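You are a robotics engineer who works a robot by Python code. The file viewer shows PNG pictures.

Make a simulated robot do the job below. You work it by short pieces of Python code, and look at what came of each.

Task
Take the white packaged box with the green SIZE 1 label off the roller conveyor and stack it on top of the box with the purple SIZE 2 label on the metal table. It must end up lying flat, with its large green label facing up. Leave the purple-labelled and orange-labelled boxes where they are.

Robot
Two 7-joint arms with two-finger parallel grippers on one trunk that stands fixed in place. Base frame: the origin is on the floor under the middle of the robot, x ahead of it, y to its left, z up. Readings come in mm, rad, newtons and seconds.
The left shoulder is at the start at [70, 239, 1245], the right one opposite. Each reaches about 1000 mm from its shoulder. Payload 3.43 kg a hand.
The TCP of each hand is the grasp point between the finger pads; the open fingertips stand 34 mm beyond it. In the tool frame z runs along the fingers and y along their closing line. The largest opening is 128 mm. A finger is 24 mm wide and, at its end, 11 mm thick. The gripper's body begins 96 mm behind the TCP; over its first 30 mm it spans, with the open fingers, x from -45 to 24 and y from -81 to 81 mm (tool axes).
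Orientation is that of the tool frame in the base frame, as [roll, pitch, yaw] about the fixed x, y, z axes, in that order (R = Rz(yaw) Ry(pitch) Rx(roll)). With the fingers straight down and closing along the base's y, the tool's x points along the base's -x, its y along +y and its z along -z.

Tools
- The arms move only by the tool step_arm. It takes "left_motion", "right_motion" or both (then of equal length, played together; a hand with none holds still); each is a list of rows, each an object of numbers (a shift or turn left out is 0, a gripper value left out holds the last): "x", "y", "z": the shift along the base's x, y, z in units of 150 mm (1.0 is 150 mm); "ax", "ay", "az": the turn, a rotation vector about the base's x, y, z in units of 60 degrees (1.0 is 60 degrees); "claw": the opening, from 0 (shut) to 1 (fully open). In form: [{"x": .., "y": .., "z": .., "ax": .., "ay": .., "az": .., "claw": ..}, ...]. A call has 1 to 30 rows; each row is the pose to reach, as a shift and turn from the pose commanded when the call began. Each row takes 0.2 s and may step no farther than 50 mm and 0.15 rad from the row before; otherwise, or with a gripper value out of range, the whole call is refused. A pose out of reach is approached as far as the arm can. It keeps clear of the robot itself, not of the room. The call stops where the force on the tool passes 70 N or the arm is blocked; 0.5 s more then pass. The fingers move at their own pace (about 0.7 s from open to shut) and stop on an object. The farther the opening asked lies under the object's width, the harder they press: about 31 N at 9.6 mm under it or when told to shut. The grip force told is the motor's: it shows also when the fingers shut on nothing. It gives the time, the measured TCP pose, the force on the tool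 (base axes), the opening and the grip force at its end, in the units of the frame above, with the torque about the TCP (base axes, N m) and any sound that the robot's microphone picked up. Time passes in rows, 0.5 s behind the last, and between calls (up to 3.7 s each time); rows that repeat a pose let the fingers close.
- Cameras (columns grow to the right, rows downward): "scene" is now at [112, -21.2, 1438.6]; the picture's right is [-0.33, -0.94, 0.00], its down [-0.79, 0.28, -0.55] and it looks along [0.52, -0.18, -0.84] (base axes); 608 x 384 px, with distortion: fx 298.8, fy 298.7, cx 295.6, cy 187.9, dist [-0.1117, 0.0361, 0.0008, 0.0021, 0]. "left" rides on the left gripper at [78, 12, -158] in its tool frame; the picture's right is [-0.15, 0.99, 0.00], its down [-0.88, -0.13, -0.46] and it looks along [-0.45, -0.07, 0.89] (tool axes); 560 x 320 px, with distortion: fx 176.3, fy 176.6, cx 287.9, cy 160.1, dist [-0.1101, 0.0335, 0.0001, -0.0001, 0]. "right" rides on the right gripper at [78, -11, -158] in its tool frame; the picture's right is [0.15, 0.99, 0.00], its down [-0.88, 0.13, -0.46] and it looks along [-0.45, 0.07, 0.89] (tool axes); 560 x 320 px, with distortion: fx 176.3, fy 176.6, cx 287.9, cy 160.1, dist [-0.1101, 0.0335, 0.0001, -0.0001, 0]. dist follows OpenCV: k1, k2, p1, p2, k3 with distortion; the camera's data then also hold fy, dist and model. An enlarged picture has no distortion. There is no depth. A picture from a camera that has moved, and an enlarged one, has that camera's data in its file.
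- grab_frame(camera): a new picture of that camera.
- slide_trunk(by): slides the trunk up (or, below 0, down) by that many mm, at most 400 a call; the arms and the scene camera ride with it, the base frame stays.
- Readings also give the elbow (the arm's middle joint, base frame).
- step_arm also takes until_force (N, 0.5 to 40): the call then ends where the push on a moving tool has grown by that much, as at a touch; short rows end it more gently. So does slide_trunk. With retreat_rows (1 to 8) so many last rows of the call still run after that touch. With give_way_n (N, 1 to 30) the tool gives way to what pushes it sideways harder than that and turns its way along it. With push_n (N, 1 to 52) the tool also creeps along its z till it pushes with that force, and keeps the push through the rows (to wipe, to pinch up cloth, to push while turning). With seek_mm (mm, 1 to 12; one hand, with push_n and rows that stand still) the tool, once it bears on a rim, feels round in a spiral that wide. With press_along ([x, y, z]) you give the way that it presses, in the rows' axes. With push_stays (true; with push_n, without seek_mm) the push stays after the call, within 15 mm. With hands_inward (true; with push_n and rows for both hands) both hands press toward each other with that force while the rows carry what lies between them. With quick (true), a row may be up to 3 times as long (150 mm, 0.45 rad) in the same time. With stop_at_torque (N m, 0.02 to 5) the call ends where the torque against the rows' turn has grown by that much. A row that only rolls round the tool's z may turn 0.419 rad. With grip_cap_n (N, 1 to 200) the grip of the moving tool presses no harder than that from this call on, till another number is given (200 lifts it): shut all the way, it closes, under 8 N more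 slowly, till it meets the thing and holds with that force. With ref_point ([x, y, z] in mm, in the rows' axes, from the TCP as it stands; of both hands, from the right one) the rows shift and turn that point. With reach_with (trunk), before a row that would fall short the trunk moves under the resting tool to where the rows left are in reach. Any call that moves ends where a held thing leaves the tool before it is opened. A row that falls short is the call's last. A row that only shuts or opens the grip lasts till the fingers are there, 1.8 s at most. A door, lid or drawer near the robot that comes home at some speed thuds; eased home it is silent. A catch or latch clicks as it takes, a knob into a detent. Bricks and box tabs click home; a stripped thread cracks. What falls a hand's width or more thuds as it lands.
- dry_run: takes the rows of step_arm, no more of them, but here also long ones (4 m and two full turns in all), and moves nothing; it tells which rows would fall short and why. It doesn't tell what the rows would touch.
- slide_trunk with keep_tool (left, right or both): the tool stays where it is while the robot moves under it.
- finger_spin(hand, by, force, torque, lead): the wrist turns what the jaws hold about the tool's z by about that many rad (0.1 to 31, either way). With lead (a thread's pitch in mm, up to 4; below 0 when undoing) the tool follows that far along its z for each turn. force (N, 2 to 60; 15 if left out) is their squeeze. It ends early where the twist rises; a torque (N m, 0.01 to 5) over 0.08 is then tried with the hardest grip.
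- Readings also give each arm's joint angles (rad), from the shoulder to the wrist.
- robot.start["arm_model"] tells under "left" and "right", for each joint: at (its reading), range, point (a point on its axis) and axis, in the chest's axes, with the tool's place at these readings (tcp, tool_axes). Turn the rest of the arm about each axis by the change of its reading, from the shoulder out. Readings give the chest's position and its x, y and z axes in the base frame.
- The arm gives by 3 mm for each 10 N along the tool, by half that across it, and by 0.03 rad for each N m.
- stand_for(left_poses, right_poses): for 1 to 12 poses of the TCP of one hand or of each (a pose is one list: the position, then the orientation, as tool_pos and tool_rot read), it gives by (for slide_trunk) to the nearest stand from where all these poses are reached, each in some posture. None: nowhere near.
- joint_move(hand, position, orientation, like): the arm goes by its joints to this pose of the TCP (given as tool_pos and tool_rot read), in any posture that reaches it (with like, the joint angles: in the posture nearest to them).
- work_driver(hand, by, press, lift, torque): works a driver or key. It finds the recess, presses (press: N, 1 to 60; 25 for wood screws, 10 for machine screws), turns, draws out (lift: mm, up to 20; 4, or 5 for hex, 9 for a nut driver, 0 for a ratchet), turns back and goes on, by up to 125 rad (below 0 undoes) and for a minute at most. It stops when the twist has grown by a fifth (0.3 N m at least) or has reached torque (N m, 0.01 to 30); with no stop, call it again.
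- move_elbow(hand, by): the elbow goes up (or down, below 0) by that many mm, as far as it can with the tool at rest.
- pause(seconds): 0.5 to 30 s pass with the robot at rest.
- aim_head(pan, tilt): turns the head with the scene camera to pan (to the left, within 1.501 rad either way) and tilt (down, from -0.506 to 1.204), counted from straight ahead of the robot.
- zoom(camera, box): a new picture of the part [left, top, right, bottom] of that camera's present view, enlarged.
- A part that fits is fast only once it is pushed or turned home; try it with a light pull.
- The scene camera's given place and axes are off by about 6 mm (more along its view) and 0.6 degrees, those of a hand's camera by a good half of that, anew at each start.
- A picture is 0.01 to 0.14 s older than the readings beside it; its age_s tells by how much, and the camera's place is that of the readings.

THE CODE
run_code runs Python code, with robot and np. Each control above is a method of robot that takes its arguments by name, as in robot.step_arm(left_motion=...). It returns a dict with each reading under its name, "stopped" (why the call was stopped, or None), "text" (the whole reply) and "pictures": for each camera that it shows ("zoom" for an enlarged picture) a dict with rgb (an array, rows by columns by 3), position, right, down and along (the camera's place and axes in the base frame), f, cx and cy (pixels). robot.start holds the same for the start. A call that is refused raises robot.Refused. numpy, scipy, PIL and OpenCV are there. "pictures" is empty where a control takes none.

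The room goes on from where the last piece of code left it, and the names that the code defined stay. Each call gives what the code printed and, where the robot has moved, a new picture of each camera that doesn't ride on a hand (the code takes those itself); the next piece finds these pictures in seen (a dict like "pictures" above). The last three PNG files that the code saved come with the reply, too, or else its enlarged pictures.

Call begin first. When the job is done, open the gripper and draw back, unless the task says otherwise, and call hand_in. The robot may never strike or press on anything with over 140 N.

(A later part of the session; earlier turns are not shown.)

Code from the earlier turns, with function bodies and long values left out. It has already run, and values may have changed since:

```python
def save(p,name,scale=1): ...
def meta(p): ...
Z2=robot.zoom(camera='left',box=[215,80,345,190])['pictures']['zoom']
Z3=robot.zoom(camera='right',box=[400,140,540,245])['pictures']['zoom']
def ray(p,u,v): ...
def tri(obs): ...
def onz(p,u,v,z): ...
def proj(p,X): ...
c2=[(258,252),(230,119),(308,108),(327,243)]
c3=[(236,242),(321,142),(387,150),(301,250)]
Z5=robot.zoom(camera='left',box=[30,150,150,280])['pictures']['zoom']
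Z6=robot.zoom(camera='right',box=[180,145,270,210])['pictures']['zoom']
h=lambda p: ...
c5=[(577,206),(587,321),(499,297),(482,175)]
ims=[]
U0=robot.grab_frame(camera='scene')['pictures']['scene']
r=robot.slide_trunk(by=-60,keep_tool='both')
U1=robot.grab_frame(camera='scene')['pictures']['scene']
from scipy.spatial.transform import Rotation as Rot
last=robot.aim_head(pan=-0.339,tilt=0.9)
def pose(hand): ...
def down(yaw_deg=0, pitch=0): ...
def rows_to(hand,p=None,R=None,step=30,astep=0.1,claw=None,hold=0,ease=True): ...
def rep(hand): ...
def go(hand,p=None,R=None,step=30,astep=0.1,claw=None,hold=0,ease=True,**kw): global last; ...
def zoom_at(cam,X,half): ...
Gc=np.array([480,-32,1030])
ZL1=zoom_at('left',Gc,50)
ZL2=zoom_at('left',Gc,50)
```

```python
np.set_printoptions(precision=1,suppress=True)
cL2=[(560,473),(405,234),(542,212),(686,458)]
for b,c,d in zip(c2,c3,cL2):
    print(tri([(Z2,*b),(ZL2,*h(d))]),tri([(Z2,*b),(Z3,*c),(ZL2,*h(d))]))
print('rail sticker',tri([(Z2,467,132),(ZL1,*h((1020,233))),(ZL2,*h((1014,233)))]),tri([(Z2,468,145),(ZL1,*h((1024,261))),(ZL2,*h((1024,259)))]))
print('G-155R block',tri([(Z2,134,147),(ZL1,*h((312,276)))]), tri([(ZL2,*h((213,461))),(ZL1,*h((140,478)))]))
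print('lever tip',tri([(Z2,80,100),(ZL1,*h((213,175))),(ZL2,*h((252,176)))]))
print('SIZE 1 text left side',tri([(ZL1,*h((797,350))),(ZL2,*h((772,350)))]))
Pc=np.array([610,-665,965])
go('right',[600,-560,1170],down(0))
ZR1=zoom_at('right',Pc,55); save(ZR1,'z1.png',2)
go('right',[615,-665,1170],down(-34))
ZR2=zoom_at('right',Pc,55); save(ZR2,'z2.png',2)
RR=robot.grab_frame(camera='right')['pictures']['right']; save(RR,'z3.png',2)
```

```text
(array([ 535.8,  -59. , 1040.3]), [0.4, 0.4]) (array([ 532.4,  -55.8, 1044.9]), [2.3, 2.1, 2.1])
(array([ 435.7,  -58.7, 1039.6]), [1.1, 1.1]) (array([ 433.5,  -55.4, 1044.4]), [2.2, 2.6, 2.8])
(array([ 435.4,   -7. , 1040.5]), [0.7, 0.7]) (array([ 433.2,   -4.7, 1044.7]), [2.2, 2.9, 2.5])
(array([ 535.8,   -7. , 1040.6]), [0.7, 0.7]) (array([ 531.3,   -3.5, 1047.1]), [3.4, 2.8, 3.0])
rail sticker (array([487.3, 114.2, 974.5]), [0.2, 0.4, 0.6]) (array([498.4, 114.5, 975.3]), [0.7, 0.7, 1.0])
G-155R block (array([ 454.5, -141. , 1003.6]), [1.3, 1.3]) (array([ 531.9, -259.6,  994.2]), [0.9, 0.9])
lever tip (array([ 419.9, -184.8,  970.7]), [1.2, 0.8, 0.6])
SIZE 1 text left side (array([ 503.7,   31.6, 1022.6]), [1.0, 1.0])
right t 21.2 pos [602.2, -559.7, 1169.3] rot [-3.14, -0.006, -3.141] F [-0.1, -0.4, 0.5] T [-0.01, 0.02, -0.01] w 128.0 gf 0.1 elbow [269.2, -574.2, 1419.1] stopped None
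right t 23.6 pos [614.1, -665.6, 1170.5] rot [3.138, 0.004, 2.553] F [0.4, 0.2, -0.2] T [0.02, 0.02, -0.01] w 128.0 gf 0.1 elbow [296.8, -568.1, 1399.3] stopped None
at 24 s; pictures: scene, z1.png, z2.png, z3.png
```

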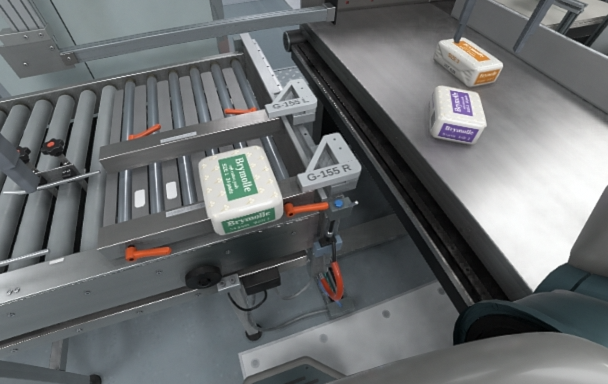

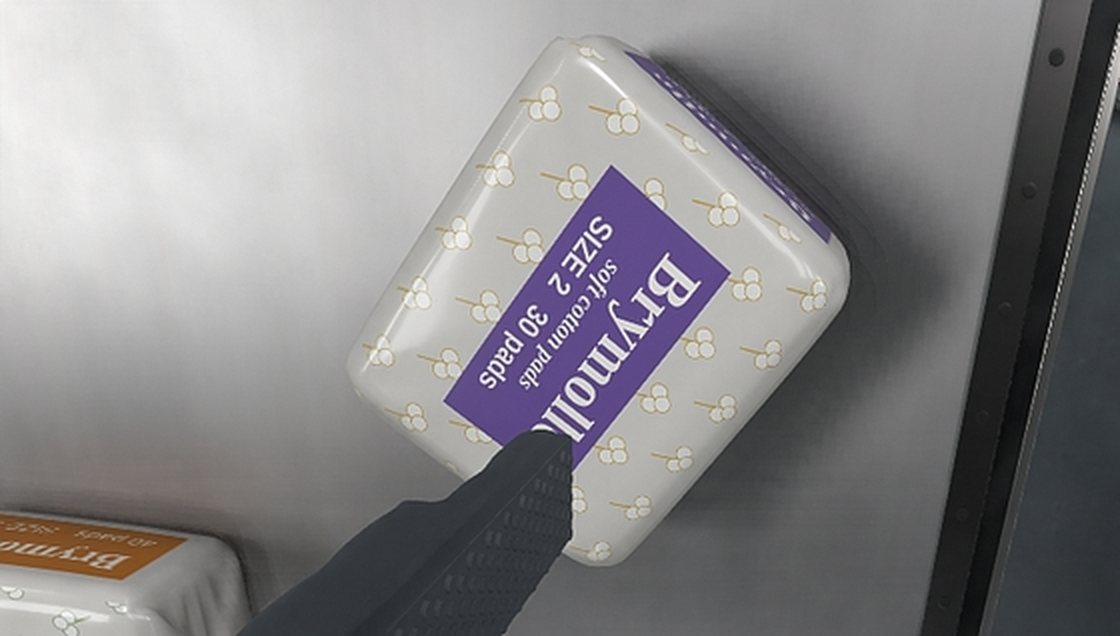

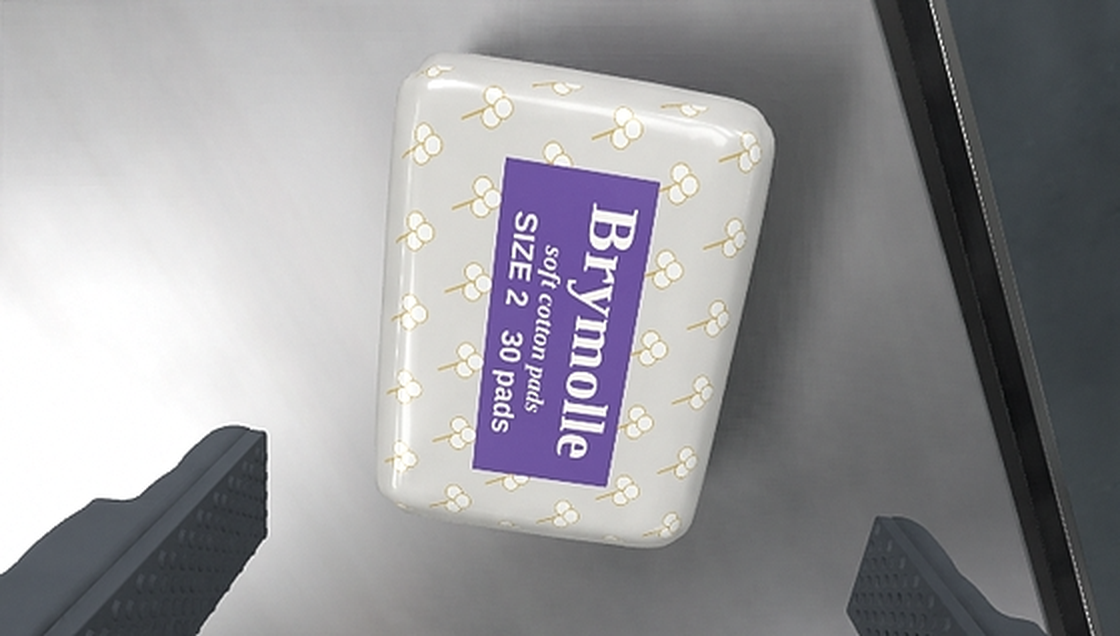

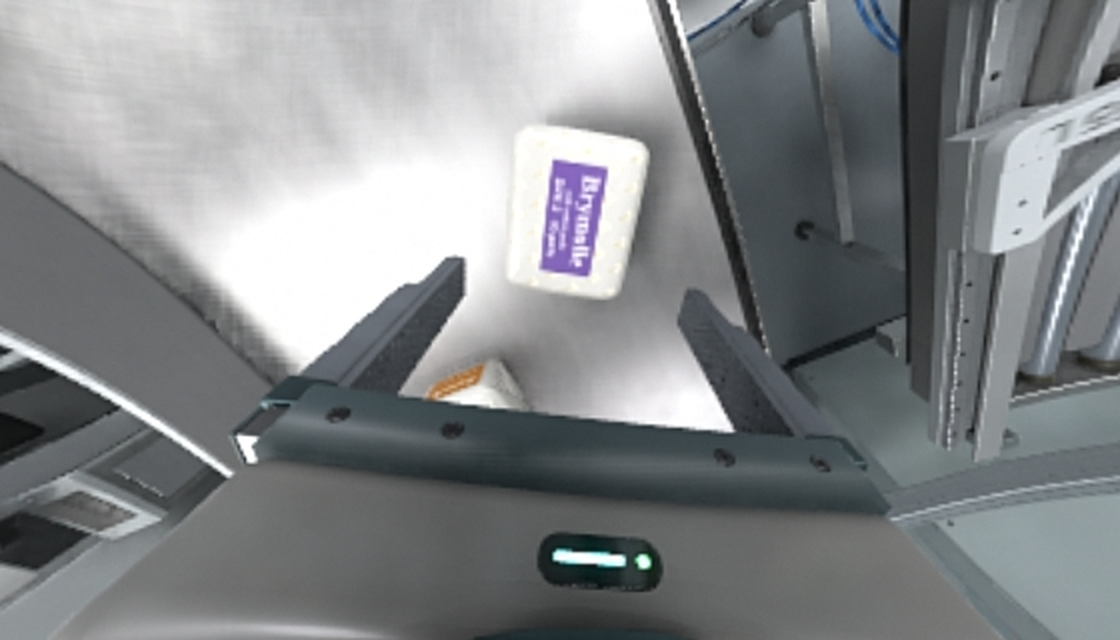

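```python
a1=[(731,272),None,(443,400),(611,165)]
a2=[(660,182),(608,487),(472,468),(506,157)]
for a,b,c in zip(a1,a2,c5):
    if a: print(tri([(ZR1,*h(a)),(ZR2,*h(b))]), tri([(ZR1,*h(a)),(ZR2,*h(b)),(Z5,*h(c))]))
print(tri([(Z6,*h((549,464))),(ZR1,*h(a1[0])),(ZR2,*h(a2[0]))]))
for z in (964,968,972):
    Q=np.array([onz(ZR2,*h(b),z) for b in a2]);d=(Q[1]-Q[0]+Q[2]-Q[3])/2
    print(z,Q.mean(0),np.degrees(np.arctan2(d[1],d[0])),np.linalg.norm(d),np.linalg.norm(Q[0]-Q[3]))
print(robot.dry_run(right_motion=rows_to('right',[486,-33,1180],down(0),step=45))['text'])
```

```text
(array([ 576.4, -612.8,  971.4]), [0.5, 0.5]) (array([ 578.2, -612.2,  973.2]), [1.6, 2.6, 4.2])
(array([ 639.6, -718.8,  971.2]), [0.6, 0.6]) (array([ 641.6, -718.6,  970.5]), [1.2, 2.4, 3.6])
(array([ 547.2, -656.7,  971.9]), [0.7, 0.7]) (array([ 549.3, -656.1,  971.9]), [1.5, 2.9, 4.4])
(array([ 575.3, -612.6,  980.6]), [0.3, 1.1, 0.9])
964 [ 608.9 -666.4  964. ] -33.597733564360226 113.54040443949773 53.9383443306451
968 [ 608.2 -666.   968. ] -33.59773356436024 112.29133508372763 53.344963204895556
972 [ 607.4 -665.7  972. ] -33.597733564360226 111.04226572795764 52.75158207914586
right hand would fall short: row 18, 19, 20, 21, 22 (row 18: joint 1, 2 at its end (1 is at the shoulder); short by 31.0 mm and 0.035 rad; another posture of the arm reaches the last pose; with reach_with the robot looks for a place from which the rows are in reach)
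at 24 s; pictures: scene
```

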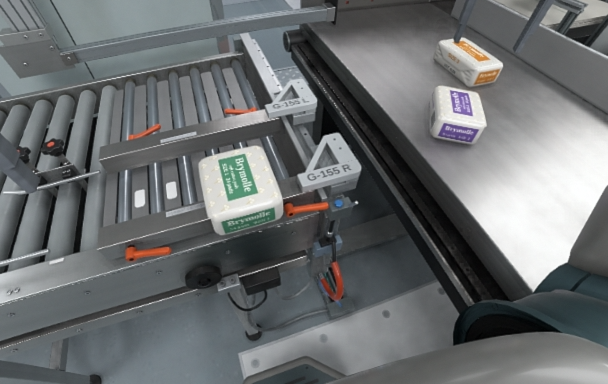

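```python
np.set_printoptions(precision=3,suppress=True)
print(last['right_joint angles'],last['chest position'])
AM=robot.start['arm_model']['right']
def fk(q,chest=None):
    chest=np.array(last['chest position'] if chest is None else chest); CA=np.array(last['chest axes']).T
    T=np.eye(4);pts=[]
    for i in range(7):
        a=np.array(AM['axis'][i]);a/=np.linalg.norm(a);p=np.array(AM['point'][i])
        pts.append(T[:3,:3]@p+T[:3,3])
        M=np.eye(4);M[:3,:3]=Rot.from_rotvec(a*(q[i]-AM['at'][i])).as_matrix();M[:3,3]=p-M[:3,:3]@p
        T=T@M
    tcp=T[:3,:3]@AM['tcp']+T[:3,3];R=T[:3,:3]@np.array(AM['tool_axes']).T
    return chest+CA@tcp,Rot.from_matrix(CA@R),np.array([chest+CA@p for p in pts])
q=np.array(last['right_joint angles']);p,R,pts=fk(q);print(p,R.as_euler('xyz'),pts[3])
from scipy.optimize import least_squares
lo,hi=np.array(AM['range']).T
def ik(p,R,q0,ez=None,chest=None):
    def f(q):
        pp,RR,pts=fk(q,chest)
        r=[*(pp-p),*(300*(RR*R.inv()).as_rotvec()),*(0.3*(q-q0))]
        if ez is not None:r.append(0.2*(pts[3][2]-ez))
        return r
    s=least_squares(f,np.clip(q0,lo+.01,hi-.01),bounds=(lo,hi));pp,RR,pts=fk(s.x,chest)
    return s.x,np.linalg.norm(pp-p),pts[3]
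for tgt,yaw in [((614,-665,1170),-34),((550,-400,1170),-20),((486,-33,1170),0),((486,-33,1020),0),((607,-666,1020),-34)]:
    for ez in (1150,1220,1290,1360):
        x,e,el=ik(np.array(tgt,float),down(yaw),np.array([1.5,0.5,1.2,1.8,-1.2,1.5,-1.5]),ez)
        print(tgt,ez,x,round(e,1),el.round())
```

```text
[-0.859, 2.225, 0.559, 0.925, -0.997, 1.517, -2.777] [-6.0, 3.6, 1242.4]
[ 618.534 -668.088 1163.686] [ 3.139 -0.002  2.555] [ 295.648 -567.994 1400.271]
(614, -665, 1170) 1150 [-1.152  2.071  1.328  0.985 -1.476  1.778 -2.648] 3.2 [ 286. -599. 1330.]
(614, -665, 1170) 1220 [-1.152  2.077  1.325  0.974 -1.474  1.78  -2.653] 2.0 [ 288. -598. 1330.]
(614, -665, 1170) 1290 [-1.152  2.083  1.322  0.963 -1.472  1.782 -2.658] 0.7 [ 290. -596. 1331.]
(614, -665, 1170) 1360 [-1.004  2.12   1.008  0.956 -1.3    1.682 -2.681] 0.0 [ 287. -590. 1360.]
(550, -400, 1170) 1150 [ 1.552  1.04  -1.093  1.806 -1.465  2.007 -2.004] 3.9 [ 312. -593. 1253.]
(550, -400, 1170) 1220 [ 1.576  1.038 -1.119  1.8   -1.457  2.007 -2.004] 1.4 [ 313. -593. 1257.]
(550, -400, 1170) 1290 [ 1.746  1.063 -1.357  1.796 -1.397  1.906 -2.02 ] 0.0 [ 301. -598. 1290.]
(550, -400, 1170) 1360 [ 2.129  1.053 -1.889  1.796 -1.27   1.679 -2.076] 0.0 [ 278. -596. 1360.]
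(486, -33, 1170) 1150 [ 1.556  0.302 -1.085  1.948 -1.397  2.007 -1.46 ] 3.8 [ 487. -339. 1251.]
(486, -33, 1170) 1220 [ 1.568  0.301 -1.094  1.942 -1.389  2.007 -1.46 ] 1.3 [ 488. -338. 1256.]
(486, -33, 1170) 1290 [ 1.66   0.335 -1.209  1.939 -1.342  1.9   -1.484] 0.0 [ 482. -351. 1290.]
(486, -33, 1170) 1360 [ 1.854  0.38  -1.455  1.939 -1.244  1.676 -1.549] 0.0 [ 462. -367. 1360.]
(486, -33, 1020) 1150 [ 1.321  0.343 -1.228  2.034 -1.675  1.901 -1.509] 0.0 [ 473. -354. 1150.]
(486, -33, 1020) 1220 [ 1.508  0.384 -1.455  2.034 -1.582  1.679 -1.496] 0.0 [ 478. -369. 1220.]
(486, -33, 1020) 1290 [ 1.698  0.385 -1.681  2.034 -1.493  1.462 -1.503] 0.0 [ 476. -369. 1290.]
(486, -33, 1020) 1360 [ 1.887  0.344 -1.909  2.034 -1.396  1.24  -1.532] 0.0 [ 466. -354. 1360.]
(607, -666, 1020) 1150 [ 1.067  1.014 -0.554  1.108 -2.091  1.939 -2.688] 0.0 [ 294. -593. 1150.]
(607, -666, 1020) 1220 [ 1.415  1.144 -1.262  1.108 -1.703  1.69  -2.602] 0.0 [ 274. -616. 1220.]
(607, -666, 1020) 1290 [-1.152  2.047  0.873  1.111 -1.254  1.373 -2.63 ] 0.4 [ 278. -608. 1312.]
(607, -666, 1020) 1360 [-0.973  2.171  0.424  1.108 -0.958  1.201 -2.721] 0.0 [ 296. -584. 1360.]
at 24 s; pictures: none, as the robot has not moved
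```

```python
qa=np.array(last['right_joint angles'])
qs,e,el=ik(np.array([400,-480,1220.]),down(0),np.array(robot.start['right_joint angles']),1360);print(qs,e,el)
qb,e,el=ik(np.array([450,-400,1220.]),down(0),np.array([1.7,0.9,-1.4,1.9,-1.3,1.7,-1.9]),1350);print(qb,e,el)
for A,B in [(qa,qb),(qs,qb)]:
    print()
    for s in np.linspace(0,1,9):
        p,R,pts=fk(A+(B-A)*s);print(p.round(),R.as_matrix()[:,2].round(2),pts[3].round(),pts[5].round())
```

```text
[-0.221  1.824  0.656  2.043 -1.144  1.819 -2.504] 0.0010414096415801149 [ 122.774 -648.377 1360.019]
[ 2.218  1.198 -1.74   2.031 -1.16   1.852 -2.269] 0.0004920022932897154 [ 221.554 -625.822 1349.984]

[ 619. -668. 1164.] [ 0.  0. -1.] [ 296. -568. 1400.] [ 618. -669. 1400.]
[ 519. -730. 1211.] [ 0.03  0.02 -1.  ] [ 199. -605. 1426.] [ 512. -733. 1446.]
[ 435. -749. 1197.] [ 0.05  0.11 -0.99] [ 117. -634. 1404.] [ 423. -776. 1431.]
[ 395. -725. 1152.] [ 0.06  0.25 -0.97] [  69. -654. 1351.] [ 380. -784. 1380.]
[ 399. -665. 1112.] [ 0.05  0.38 -0.93] [  64. -665. 1292.] [ 389. -754. 1330.]
[ 428. -585. 1101.] [-0.    0.44 -0.9 ] [  97. -667. 1251.] [ 429. -688. 1313.]
[ 454. -503. 1124.] [-0.06  0.39 -0.92] [ 150. -661. 1245.] [ 468. -595. 1340.]
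[ 463. -437. 1168.] [-0.07  0.24 -0.97] [ 199. -646. 1281.] [ 478. -494. 1396.]
[ 450. -400. 1220.] [-0. -0. -1.] [ 222. -626. 1350.] [ 450. -400. 1456.]

[ 400. -480. 1220.] [ 0.  0. -1.] [ 123. -648. 1360.] [ 400. -480. 1456.]
[ 383. -501. 1206.] [ 0.01  0.07 -1.  ] [  93. -659. 1330.] [ 380. -518. 1441.]
[ 377. -505. 1186.] [ 0.02  0.15 -0.99] [  84. -665. 1294.] [ 372. -540. 1419.]
[ 384. -494. 1168.] [ 0.02  0.22 -0.98] [  94. -667. 1262.] [ 379. -546. 1398.]
[ 399. -471. 1158.] [ 0.01  0.26 -0.96] [ 121. -665. 1243.] [ 397. -533. 1386.]
[ 417. -444. 1159.] [-0.01  0.27 -0.96] [ 156. -660. 1241.] [ 420. -507. 1387.]
[ 434. -419. 1171.] [-0.02  0.22 -0.98] [ 190. -651. 1260.] [ 439. -470. 1401.]
[ 446. -403. 1192.] [-0.02  0.13 -0.99] [ 215. -639. 1298.] [ 450. -432. 1426.]
[ 450. -400. 1220.] [-0. -0. -1.] [ 222. -626. 1350.] [ 450. -400. 1456.]
at 24 s; pictures: none, as the robot has not moved
```

```python
go('right',[420,-490,1220],down(0))
print(last['right_joint angles'])
qb,e,el=ik(np.array([460,-330,1220.]),down(0),np.array([1.7,0.9,-1.4,1.9,-1.3,1.7,-1.9]),1340);print(qb,e,el)
A=np.array(last['right_joint angles'])
zs=[fk(A+(qb-A)*s)[0][2] for s in np.linspace(0,1,11)];print(min(zs))
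if min(zs)>1110:
    last=robot.joint_move(hand='right',position=[460,-330,1220],orientation=[float(v) for v in down(0).as_euler('xyz')],like=[float(v) for v in qb]);rep('right');print(last['right_joint angles'])
    print(robot.dry_run(right_motion=rows_to('right',[486,-33,1180],down(0)))['text'])
```

```text
right t 26.9 pos [420.5, -491.3, 1217.2] rot [3.14, -0.001, 3.135] F [-0.3, -0.3, -0.7] T [0.01, 0.0, -0.02] w 128.0 gf 0.1 elbow [130.2, -639.4, 1388.0] stopped None
[-0.188, 1.901, 0.499, 1.965, -1.145, 1.71, -2.599]
[ 1.964  1.061 -1.438  2.073 -1.157  1.883 -2.05 ] 0.00012688831372566114 [ 287.53  -596.899 1339.996]
1146.303526892422
right t 33.1 pos [460.5, -330.5, 1219.5] rot [3.14, 0.004, 3.141] F [0.1, 0.1, 0.1] T [-0.01, 0.03, 0.03] w 128.0 gf 0.1 elbow [292.3, -599.7, 1325.2] stopped None
[1.888, 1.061, -1.361, 2.061, -1.182, 1.911, -2.054]
every row is in reach
at 33 s; pictures: scene
```

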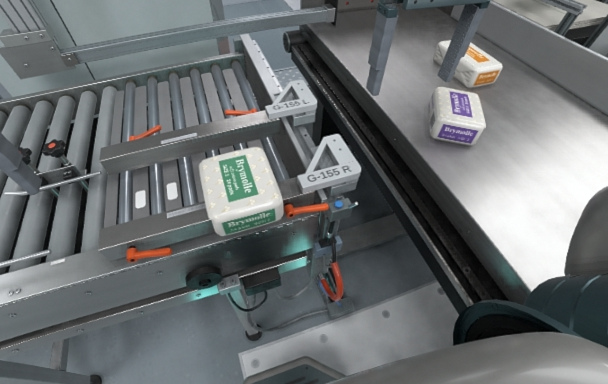

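```python
go('right',[486,-220,1180],down(0))
ZR3=zoom_at('right',Gc,55); save(ZR3,'z1.png',2)
go('right',[486,-32,1180],down(0))
ZR4=zoom_at('right',Gc,60); save(ZR4,'z2.png',2)
go('right',[486,-32,1100],down(0),step=20)
ZR5=zoom_at('right',Gc,80); save(ZR5,'z3.png',2)
print(last['right_joint angles'])
```

```text
right t 34.8 pos [485.1, -219.7, 1180.4] rot [-3.138, -0.007, 3.139] F [-0.3, -0.8, -0.4] T [0.02, 0.0, 0.02] w 128.0 gf 0.0 elbow [367.3, -530.7, 1346.5] stopped None
right t 37.6 pos [486.7, -31.1, 1178.4] rot [3.138, -0.002, -3.136] F [0.2, 0.6, -0.2] T [-0.02, -0.02, -0.04] w 128.0 gf 0.0 elbow [455.1, -373.6, 1383.7] stopped None
right t 39.2 pos [485.3, -32.6, 1103.0] rot [-3.138, 0.008, 3.139] F [-0.6, 0.6, -0.6] T [-0.03, 0.02, 0.01] w 128.0 gf 0.1 elbow [463.1, -375.4, 1335.1] stopped None
[1.805, 0.396, -1.59, 2.002, -1.349, 1.546, -1.536]
at 39 s; pictures: scene, z1.png, z2.png, z3.png
```

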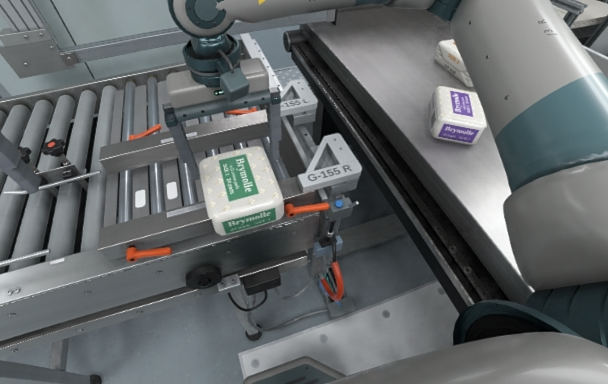

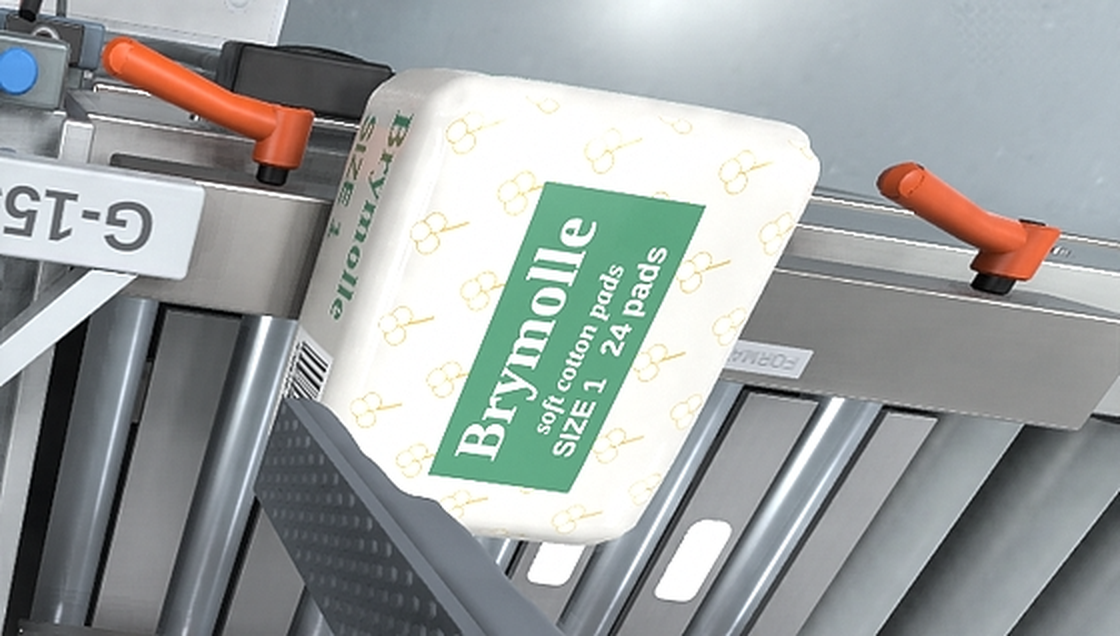

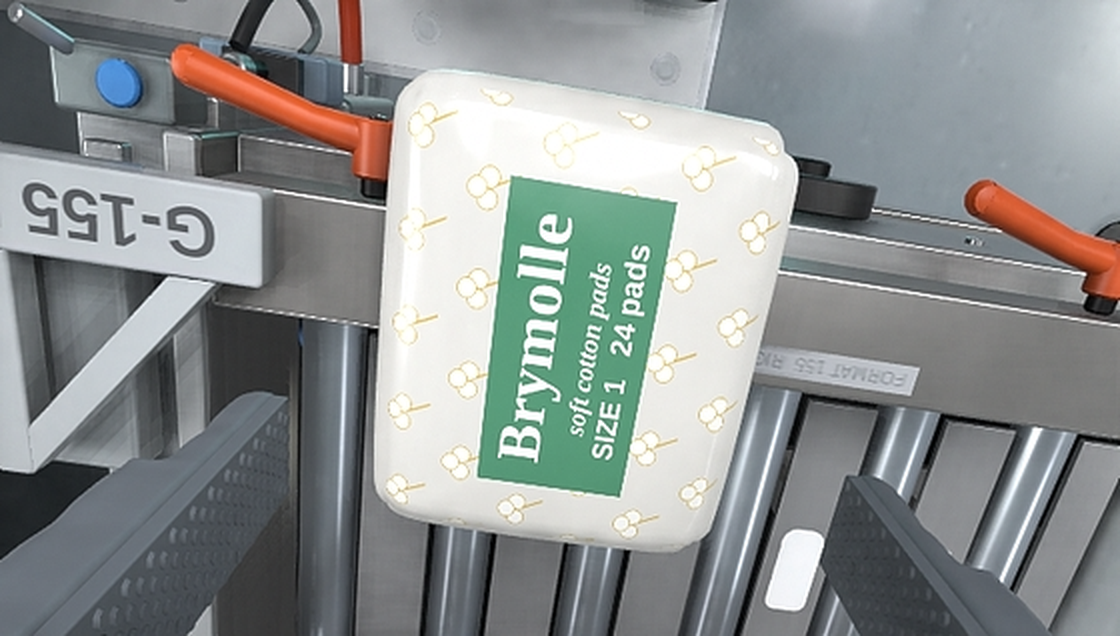

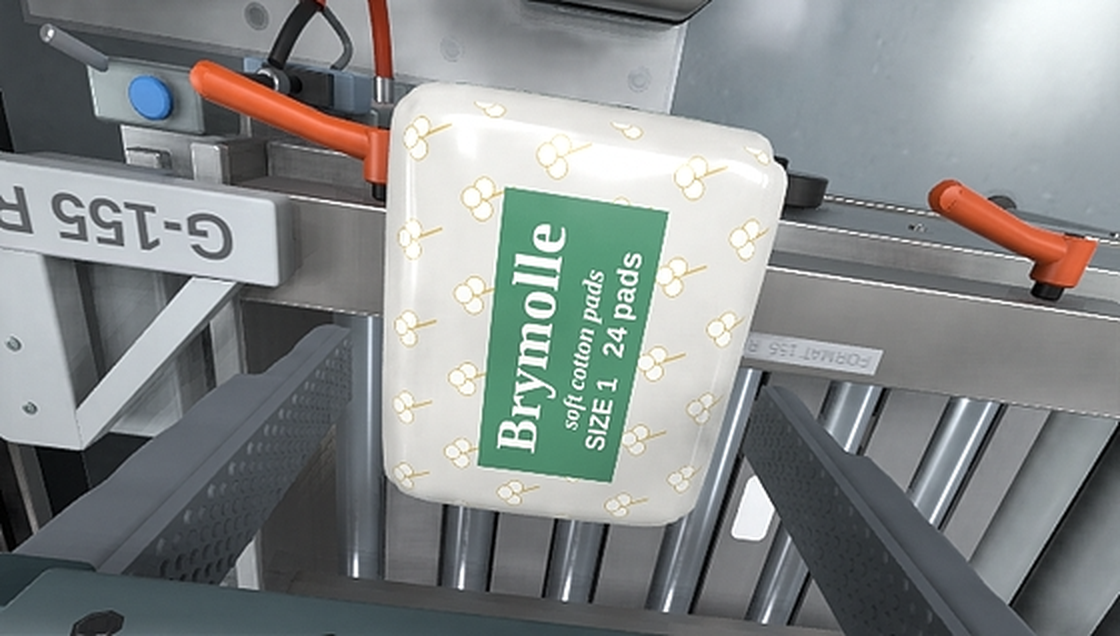

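```python
np.set_printoptions(precision=1,suppress=True)
b3=[(429,473),(546,181),(705,206),(569,492)]
b4=[(477,477),(511,176),(677,202),(620,496)]
b5=[(477,464),(505,187),(669,211),(611,482)]
for a,b,c in zip(b3,b4,b5): print(tri([(ZR3,*h(a)),(ZR4,*h(b)),(ZR5,*h(c))]))
for z in (1040,1043):
    Q=np.array([onz(ZR5,*h(b),z) for b in b5]);d=(Q[0]-Q[1]+Q[3]-Q[2])/2
    print(z,Q.mean(0),np.degrees(np.arctan2(d[1],d[0])),np.linalg.norm(d),np.linalg.norm(Q[0]-Q[3]))
for uv in [(386,160),(384,250),(384,350),(384,450),(787,180),(765,260),(742,340),(715,430),(698,490),(470,86),(600,104),(720,122),(450,506),(550,519),(640,525)]:
    print(uv,onz(ZR5,*h(uv),1032),onz(ZR5,*h(uv),1025))
p0,R0_=pose('right')
for y in (-64,64):
    for x in (-12,-8,8,12):
        print(x,y,(proj(ZR5,p0+R0_.apply([x,y,34]))+.25)*2)
for uv in [(352,328),(350,385),(764,385),(746,432)]:
    print(uv,R0_.inv().apply(onz(ZR5,*h(uv),p0[2]-34)-p0))
ZL3=zoom_at('left',[486,-32,1045],45); save(ZL3,'z1.png',2)
ZS=zoom_at('scene',[486,-32,1045],65); save(ZS,'z2.png',2)
```

```text
(array([ 531.2,  -56.2, 1044.7]), [0.5, 0.8, 0.5])
(array([ 430.6,  -56.2, 1044.7]), [0.3, 0.5, 0.6])
(array([ 430.6,   -3.7, 1043.3]), [0.0, 0.6, 0.6])
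(array([ 531.4,   -3.8, 1044.3]), [0.5, 0.6, 0.6])
1040 [ 482.6  -30.3 1040. ] 0.007712295064929559 102.66625270579846 53.3422110053131
1043 [ 481.5  -30.5 1043. ] 0.007712295064930663 101.26816483418071 52.61580776874504
(386, 160) [ 429.7  -96.7 1032. ] [ 430.4  -98.3 1025. ]
(384, 250) [ 458.6  -96.7 1032. ] [ 460.1  -98.4 1025. ]
(384, 350) [ 495.   -95.9 1032. ] [ 497.7  -97.6 1025. ]
(384, 450) [ 537.4  -95.  1032. ] [ 541.4  -96.6 1025. ]
(787, 180) [ 416.9   33.8 1032. ] [ 417.2   36.2 1025. ]
(765, 260) [ 442.9   34.2 1032. ] [ 444.    36.6 1025. ]
(742, 340) [ 472.    34.3 1032. ] [ 474.    36.6 1025. ]
(715, 430) [ 509.3   33.9 1032. ] [ 512.4   36.2 1025. ]
(698, 490) [ 537.2   34.  1032. ] [ 541.2   36.4 1025. ]
(470, 86) [ 404.9  -71.4 1032. ] [ 404.8  -72.2 1025. ]
(600, 104) [ 404.   -30.7 1032. ] [ 403.9  -30.3 1025. ]
(720, 122) [ 403.5    7.7 1032. ] [ 403.4    9.3 1025. ]
(450, 506) [ 560.2  -67.  1032. ] [ 564.9  -67.7 1025. ]
(550, 519) [ 560.5  -24.5 1032. ] [ 565.2  -23.9 1025. ]
(640, 525) [ 557.9   13.9 1032. ] [ 562.5   15.6 1025. ]
-12 -64 [353.1 395.2]
-8 -64 [353.2 383.7]
8 -64 [353.4 335.7]
12 -64 [353.5 323.2]
-12 64 [739.6 447.1]
-8 64 [742.9 436.5]
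8 64 [756.7 392.2]
12 64 [760.3 380.7]
(352, 328) [ 10.4 -64.5  34.2]
(350, 385) [ -8.7 -65.1  34.3]
(764, 385) [10.9 65.5 33.7]
(746, 432) [-6.2 64.5 33.8]
at 39 s; pictures: z1.png, z2.png
```

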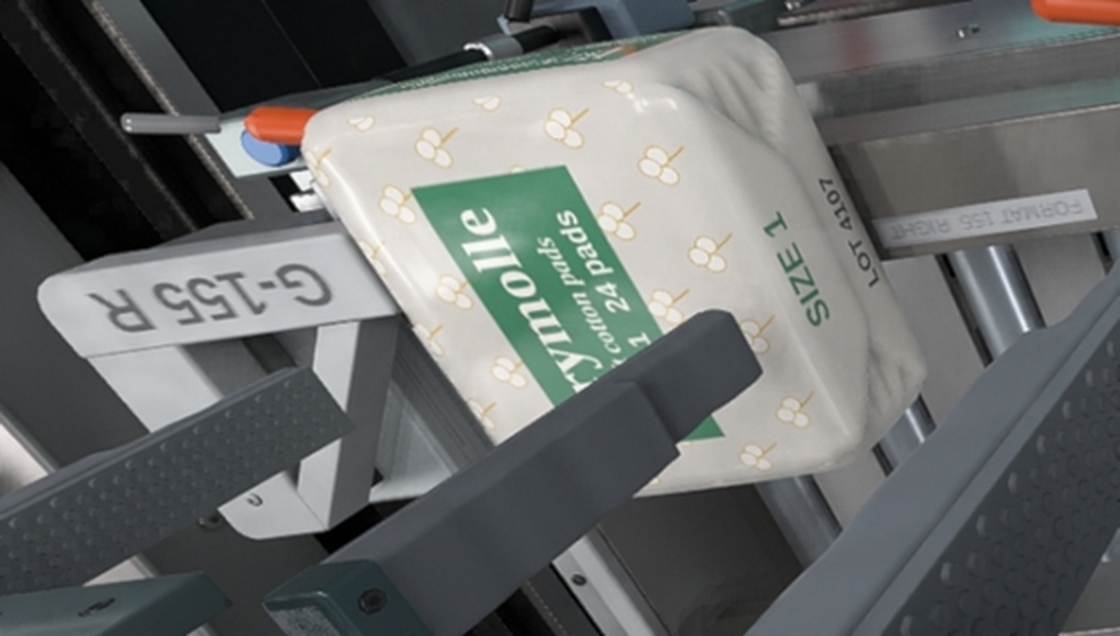

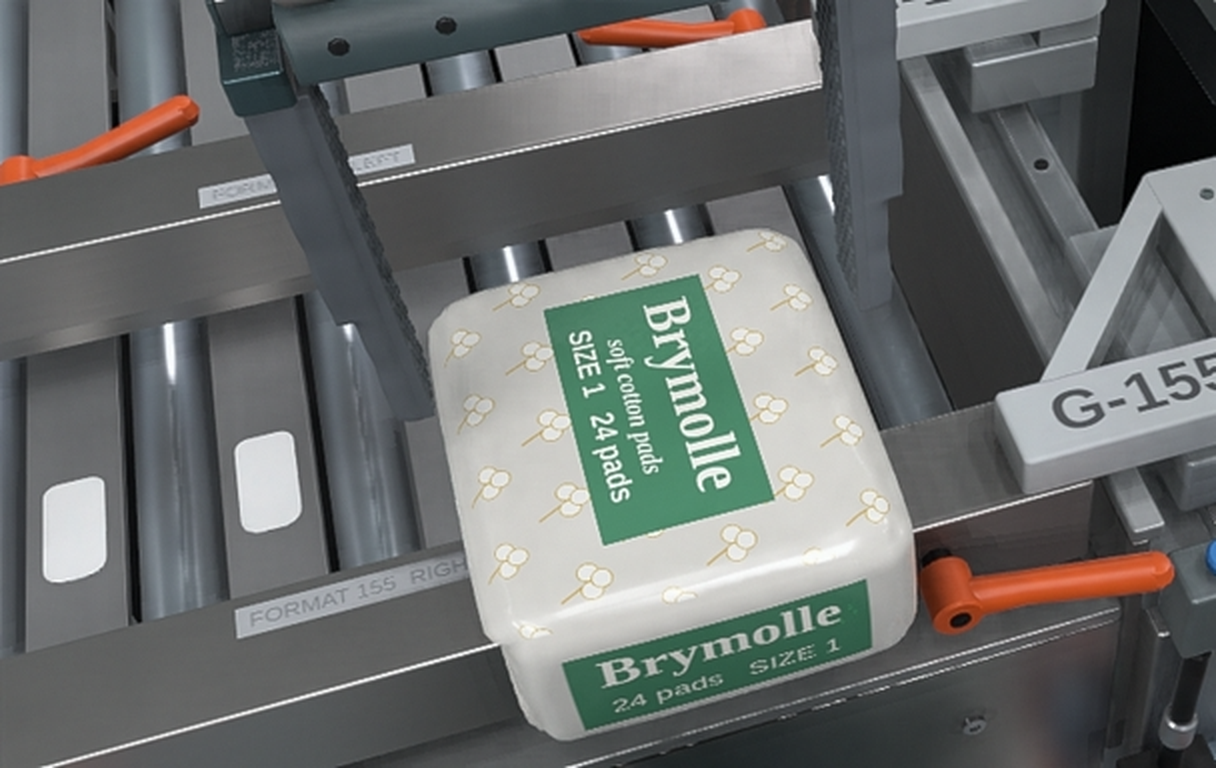

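```python
go('right',[486,-85,1103],down(0),step=15,hold=2)
ZW1=zoom_at('right',[481,-96,1030],55); save(ZW1,'z1.png',2)
go('right',[486,45,1103],down(0),step=20,hold=2)
ZW2=zoom_at('right',[481,34,1030],55); save(ZW2,'z2.png',2)
print(meta(ZW1),meta(ZW2))
```

```text
right t 40.9 pos [484.6, -85.2, 1102.3] rot [3.14, 0.002, 3.137] F [0.3, 0.2, -0.1] T [-0.03, 0.02, -0.03] w 128.0 gf 0.1 elbow [447.4, -425.5, 1330.0] stopped None
right t 43.7 pos [487.8, 45.4, 1102.1] rot [-3.14, -0.008, -3.138] F [-0.8, -0.3, 0.3] T [-0.02, -0.02, 0.01] w 128.0 gf 0.0 elbow [485.3, -301.3, 1343.7] stopped None
{'position': array([ 408.5,  -94.8, 1261. ]), 'right': array([-0.1,  1. , -0. ]), 'down': array([0.9, 0.1, 0.5]), 'along': array([ 0.5,  0.1, -0.9]), 'f': 483.3, 'cx': 307.0, 'cy': 250.1, 'age_s': 0.014} {'position': array([ 411.3,   33.9, 1260.3]), 'right': array([-0.1,  1. ,  0. ]), 'down': array([0.9, 0.1, 0.4]), 'along': array([ 0.4,  0.1, -0.9]), 'f': 482.7, 'cx': 305.4, 'cy': 253.0, 'age_s': 0.035}
at 44 s; pictures: scene, z1.png, z2.png
```

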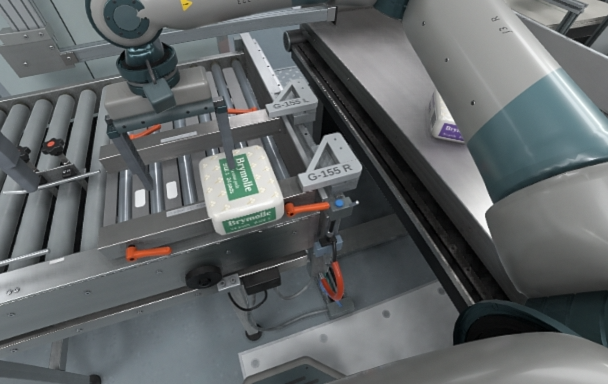

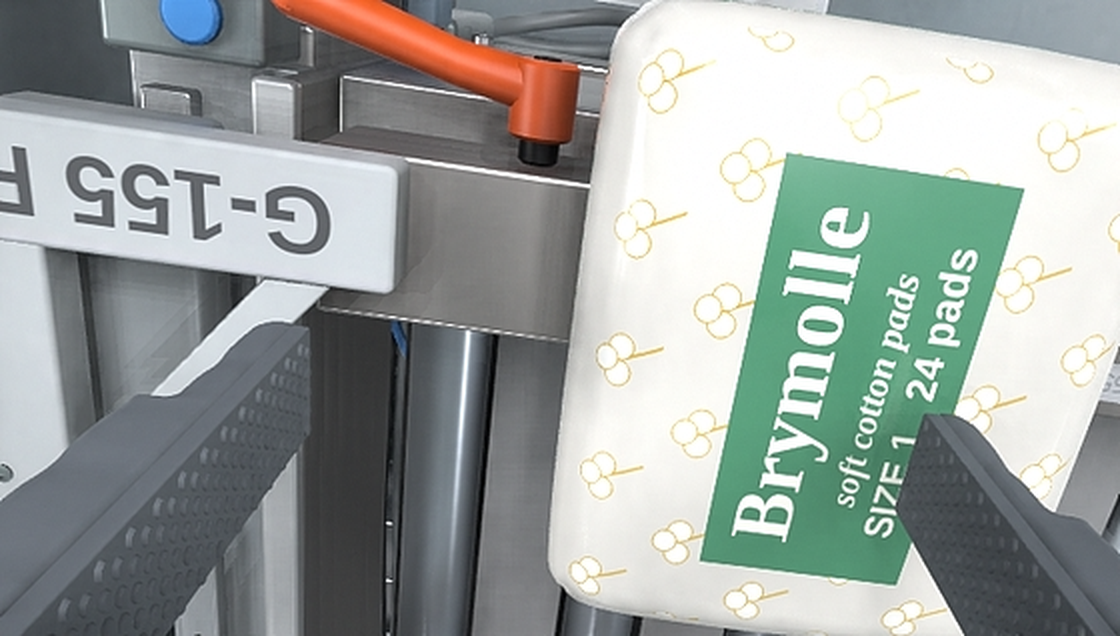

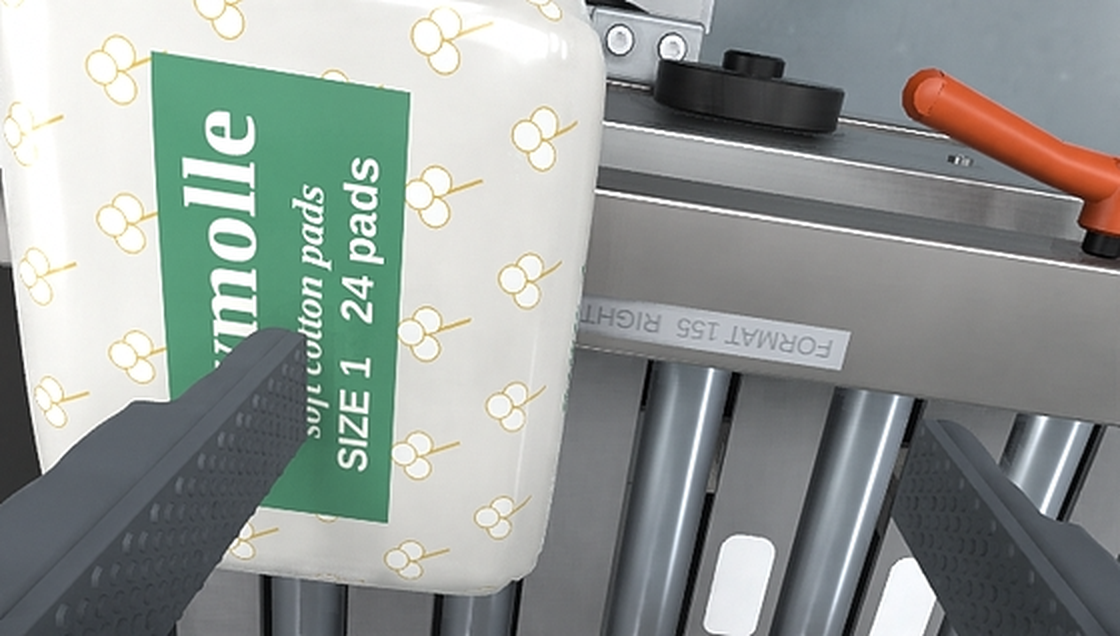

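```python
for uv in [(608,70),(590,180),(575,280),(567,345),(556,460),(548,560)]: print('W1',onz(ZW1,*h(uv),1020))
for uv in [(605,70),(596,190),(585,270),(576,345),(562,430),(545,550)]: print('W2',onz(ZW2,*h(uv),1020))
w1=[(700,560),(787,153),(1024,189),(896,585)];w2=[None,(151,51),(410,93),(388,522)]
for a,b,c in zip(w1,w2,b5):
    if b: print(tri([(ZW1,*h(a)),(ZW2,*h(b))]),tri([(ZW1,*h(a)),(ZW2,*h(b)),(ZR5,*h(c))]))
print('sticker',tri([(ZW2,*h((851,332))),(ZR5,*h((883,351))),(ZR4,*h((921,367))),(ZR3,*h((813,350)))]))
for z in (975,978,981):
    print(z,'rail near',onz(ZW1,*h((500,171)),z),onz(ZW2,*h((700,207)),z),'far',onz(ZW1,*h((500,332)),z),onz(ZW2,*h((700,366)),z))
print('lever1 hub',tri([(ZW1,*h((540,165))),(ZR3,*h((272,182))),(ZR4,*h((372,196)))]))
print('lever1 tip',tri([(ZR5,*h((207,78))),(ZR3,*h((122,57))),(ZR4,*h((189,63)))]))
print('lever2 tip',tri([(ZR5,*h((947,196))),(ZR3,*h((900,181))),(ZR4,*h((984,198))),(ZW2,*h((927,95)))]))
print('block corner',tri([(ZW1,*h((392,292))),(ZR3,*h((184,278))),(ZR4,*h((261,287))),(ZR5,*h((277,285)))]))
print('knob',tri([(ZW2,*h((755,52))),(ZR4,*h((803,158)))]))
```

```text
W1 [ 421.6  -94.6 1020. ]
W1 [ 446.1  -95.5 1020. ]
W1 [ 470.5  -96.1 1020. ]
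W1 [ 487.6  -96.1 1020. ]
W1 [ 520.5  -95.1 1020. ]
W1 [ 552.4  -93.7 1020. ]
W2 [ 421.3   34.1 1020. ]
W2 [ 447.5   35.8 1020. ]
W2 [ 466.8   35.8 1020. ]
W2 [ 486.2   36.1 1020. ]
W2 [ 510.1   35.5 1020. ]
W2 [ 547.3   35.4 1020. ]
(array([ 430.3,  -55.5, 1048.6]), [0.1, 0.1]) (array([ 430.4,  -55.8, 1048.5]), [0.3, 0.3, 0.6])
(array([ 430.3,   -4.3, 1048.7]), [0.1, 0.1]) (array([ 430.2,   -4.6, 1048.4]), [0.4, 0.2, 0.6])
(array([ 529.5,   -4.2, 1048.7]), [0.4, 0.4]) (array([ 529.5,   -4.5, 1048.3]), [0.6, 0.4, 0.7])
sticker (array([483. , 118.4, 977.5]), [0.7, 0.7, 1.5, 0.5])
975 rail near [ 454.3 -121.2  975. ] [454.5  66.2 975. ] far [ 501.2 -117.   975. ] [501.1  75.2 975. ]
978 rail near [ 453.8 -120.9  978. ] [454.1  65.9 978. ] far [ 500.2 -116.8  978. ] [500.2  74.8 978. ]
981 rail near [ 453.4 -120.7  981. ] [453.6  65.5 981. ] far [ 499.2 -116.6  981. ] [499.3  74.4 981. ]
lever1 hub (array([ 452.3, -112.3,  962.1]), [1.6, 0.7, 1.0])
lever1 tip (array([ 416.1, -181.1,  970.2]), [0.5, 0.3, 0.7])
lever2 tip (array([416.4, 125.3, 966.8]), [0.5, 0.3, 1.7, 1.0])
block corner (array([ 486.1, -146.5,  998.7]), [1.0, 0.7, 0.2, 0.8])
knob (array([414.4,  99.8, 780.5]), [0.4, 0.4])
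at 44 s; pictures: none, as the robot has not moved
```

```python
def onx(p,u,v,x):
    o,d=ray(p,u,v);return o+d*(x-o[0])/d[0]
print('gripper body (left, TCP 439,-9,1204)')
for uv in [(250,665),(250,705),(528,640),(528,685),(251,750),(558,730),(558,700),(322,580),(462,570),(310,640),(395,690),(465,455)]:
    print(uv,[onx(U1,*h(uv),x)-np.array([439.2,-9.1,1203.8]) for x in (415,439)])
go('right',[400,-32,1150],down(0),step=25)
go('right',[300,-60,1150],down(0),step=25,hold=1)
ZB=zoom_at('right',[440,-60,970],75); save(ZB,'z1.png',2)
RB=robot.grab_frame(camera='right')['pictures']['right']; save(RB,'z2.png',2)
```

```text
gripper body (left, TCP 439,-9,1204)
(250, 665) [array([-24.2,  53.8, 143. ]), array([ -0.2,  59.8, 132.3])]
(250, 705) [array([-24.2,  54.6, 124.9]), array([ -0.2,  60.6, 112.6])]
(528, 640) [array([-24.2, -70.6, 141.7]), array([ -0.2, -75.3, 130.8])]
(528, 685) [array([-24.2, -70.4, 118.9]), array([ -0.2, -75. , 106. ])]
(251, 750) [array([-24.2,  55. , 104.2]), array([-0.2, 61.1, 90.2])]
(558, 730) [array([-24.2, -85.3,  93. ]), array([ -0.2, -91.2,  78. ])]
(558, 700) [array([-24.2, -85.4, 108.8]), array([ -0.2, -91.3,  95.1])]
(322, 580) [array([-24.2,  22.5, 179. ]), array([ -0.2,  25.8, 171.3])]
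(462, 570) [array([-24.2, -39.5, 179. ]), array([ -0.2, -41.6, 171.4])]
(310, 640) [array([-24.2,  28.4, 152.1]), array([ -0.2,  32.2, 142.1])]
(395, 690) [array([-24.2,  -7.8, 124.6]), array([ -0.2,  -7.1, 112.3])]
(465, 455) [array([-24.2, -41.4, 233. ]), array([ -0.2, -43.6, 229.9])]
right t 45.9 pos [399.8, -32.3, 1148.5] rot [-3.141, 0.001, -3.138] F [0.1, 0.1, 0.7] T [-0.02, 0.01, -0.02] w 128.0 gf 0.1 elbow [455.6, -372.6, 1378.5] stopped None
right t 47.8 pos [299.4, -58.9, 1150.2] rot [-3.141, 0.003, -3.138] F [-0.9, 0.3, 0.1] T [0.02, 0.02, 0.0] w 128.0 gf 0.0 elbow [444.6, -371.9, 1407.9] stopped None
at 48 s; pictures: scene, z1.png, z2.png
```

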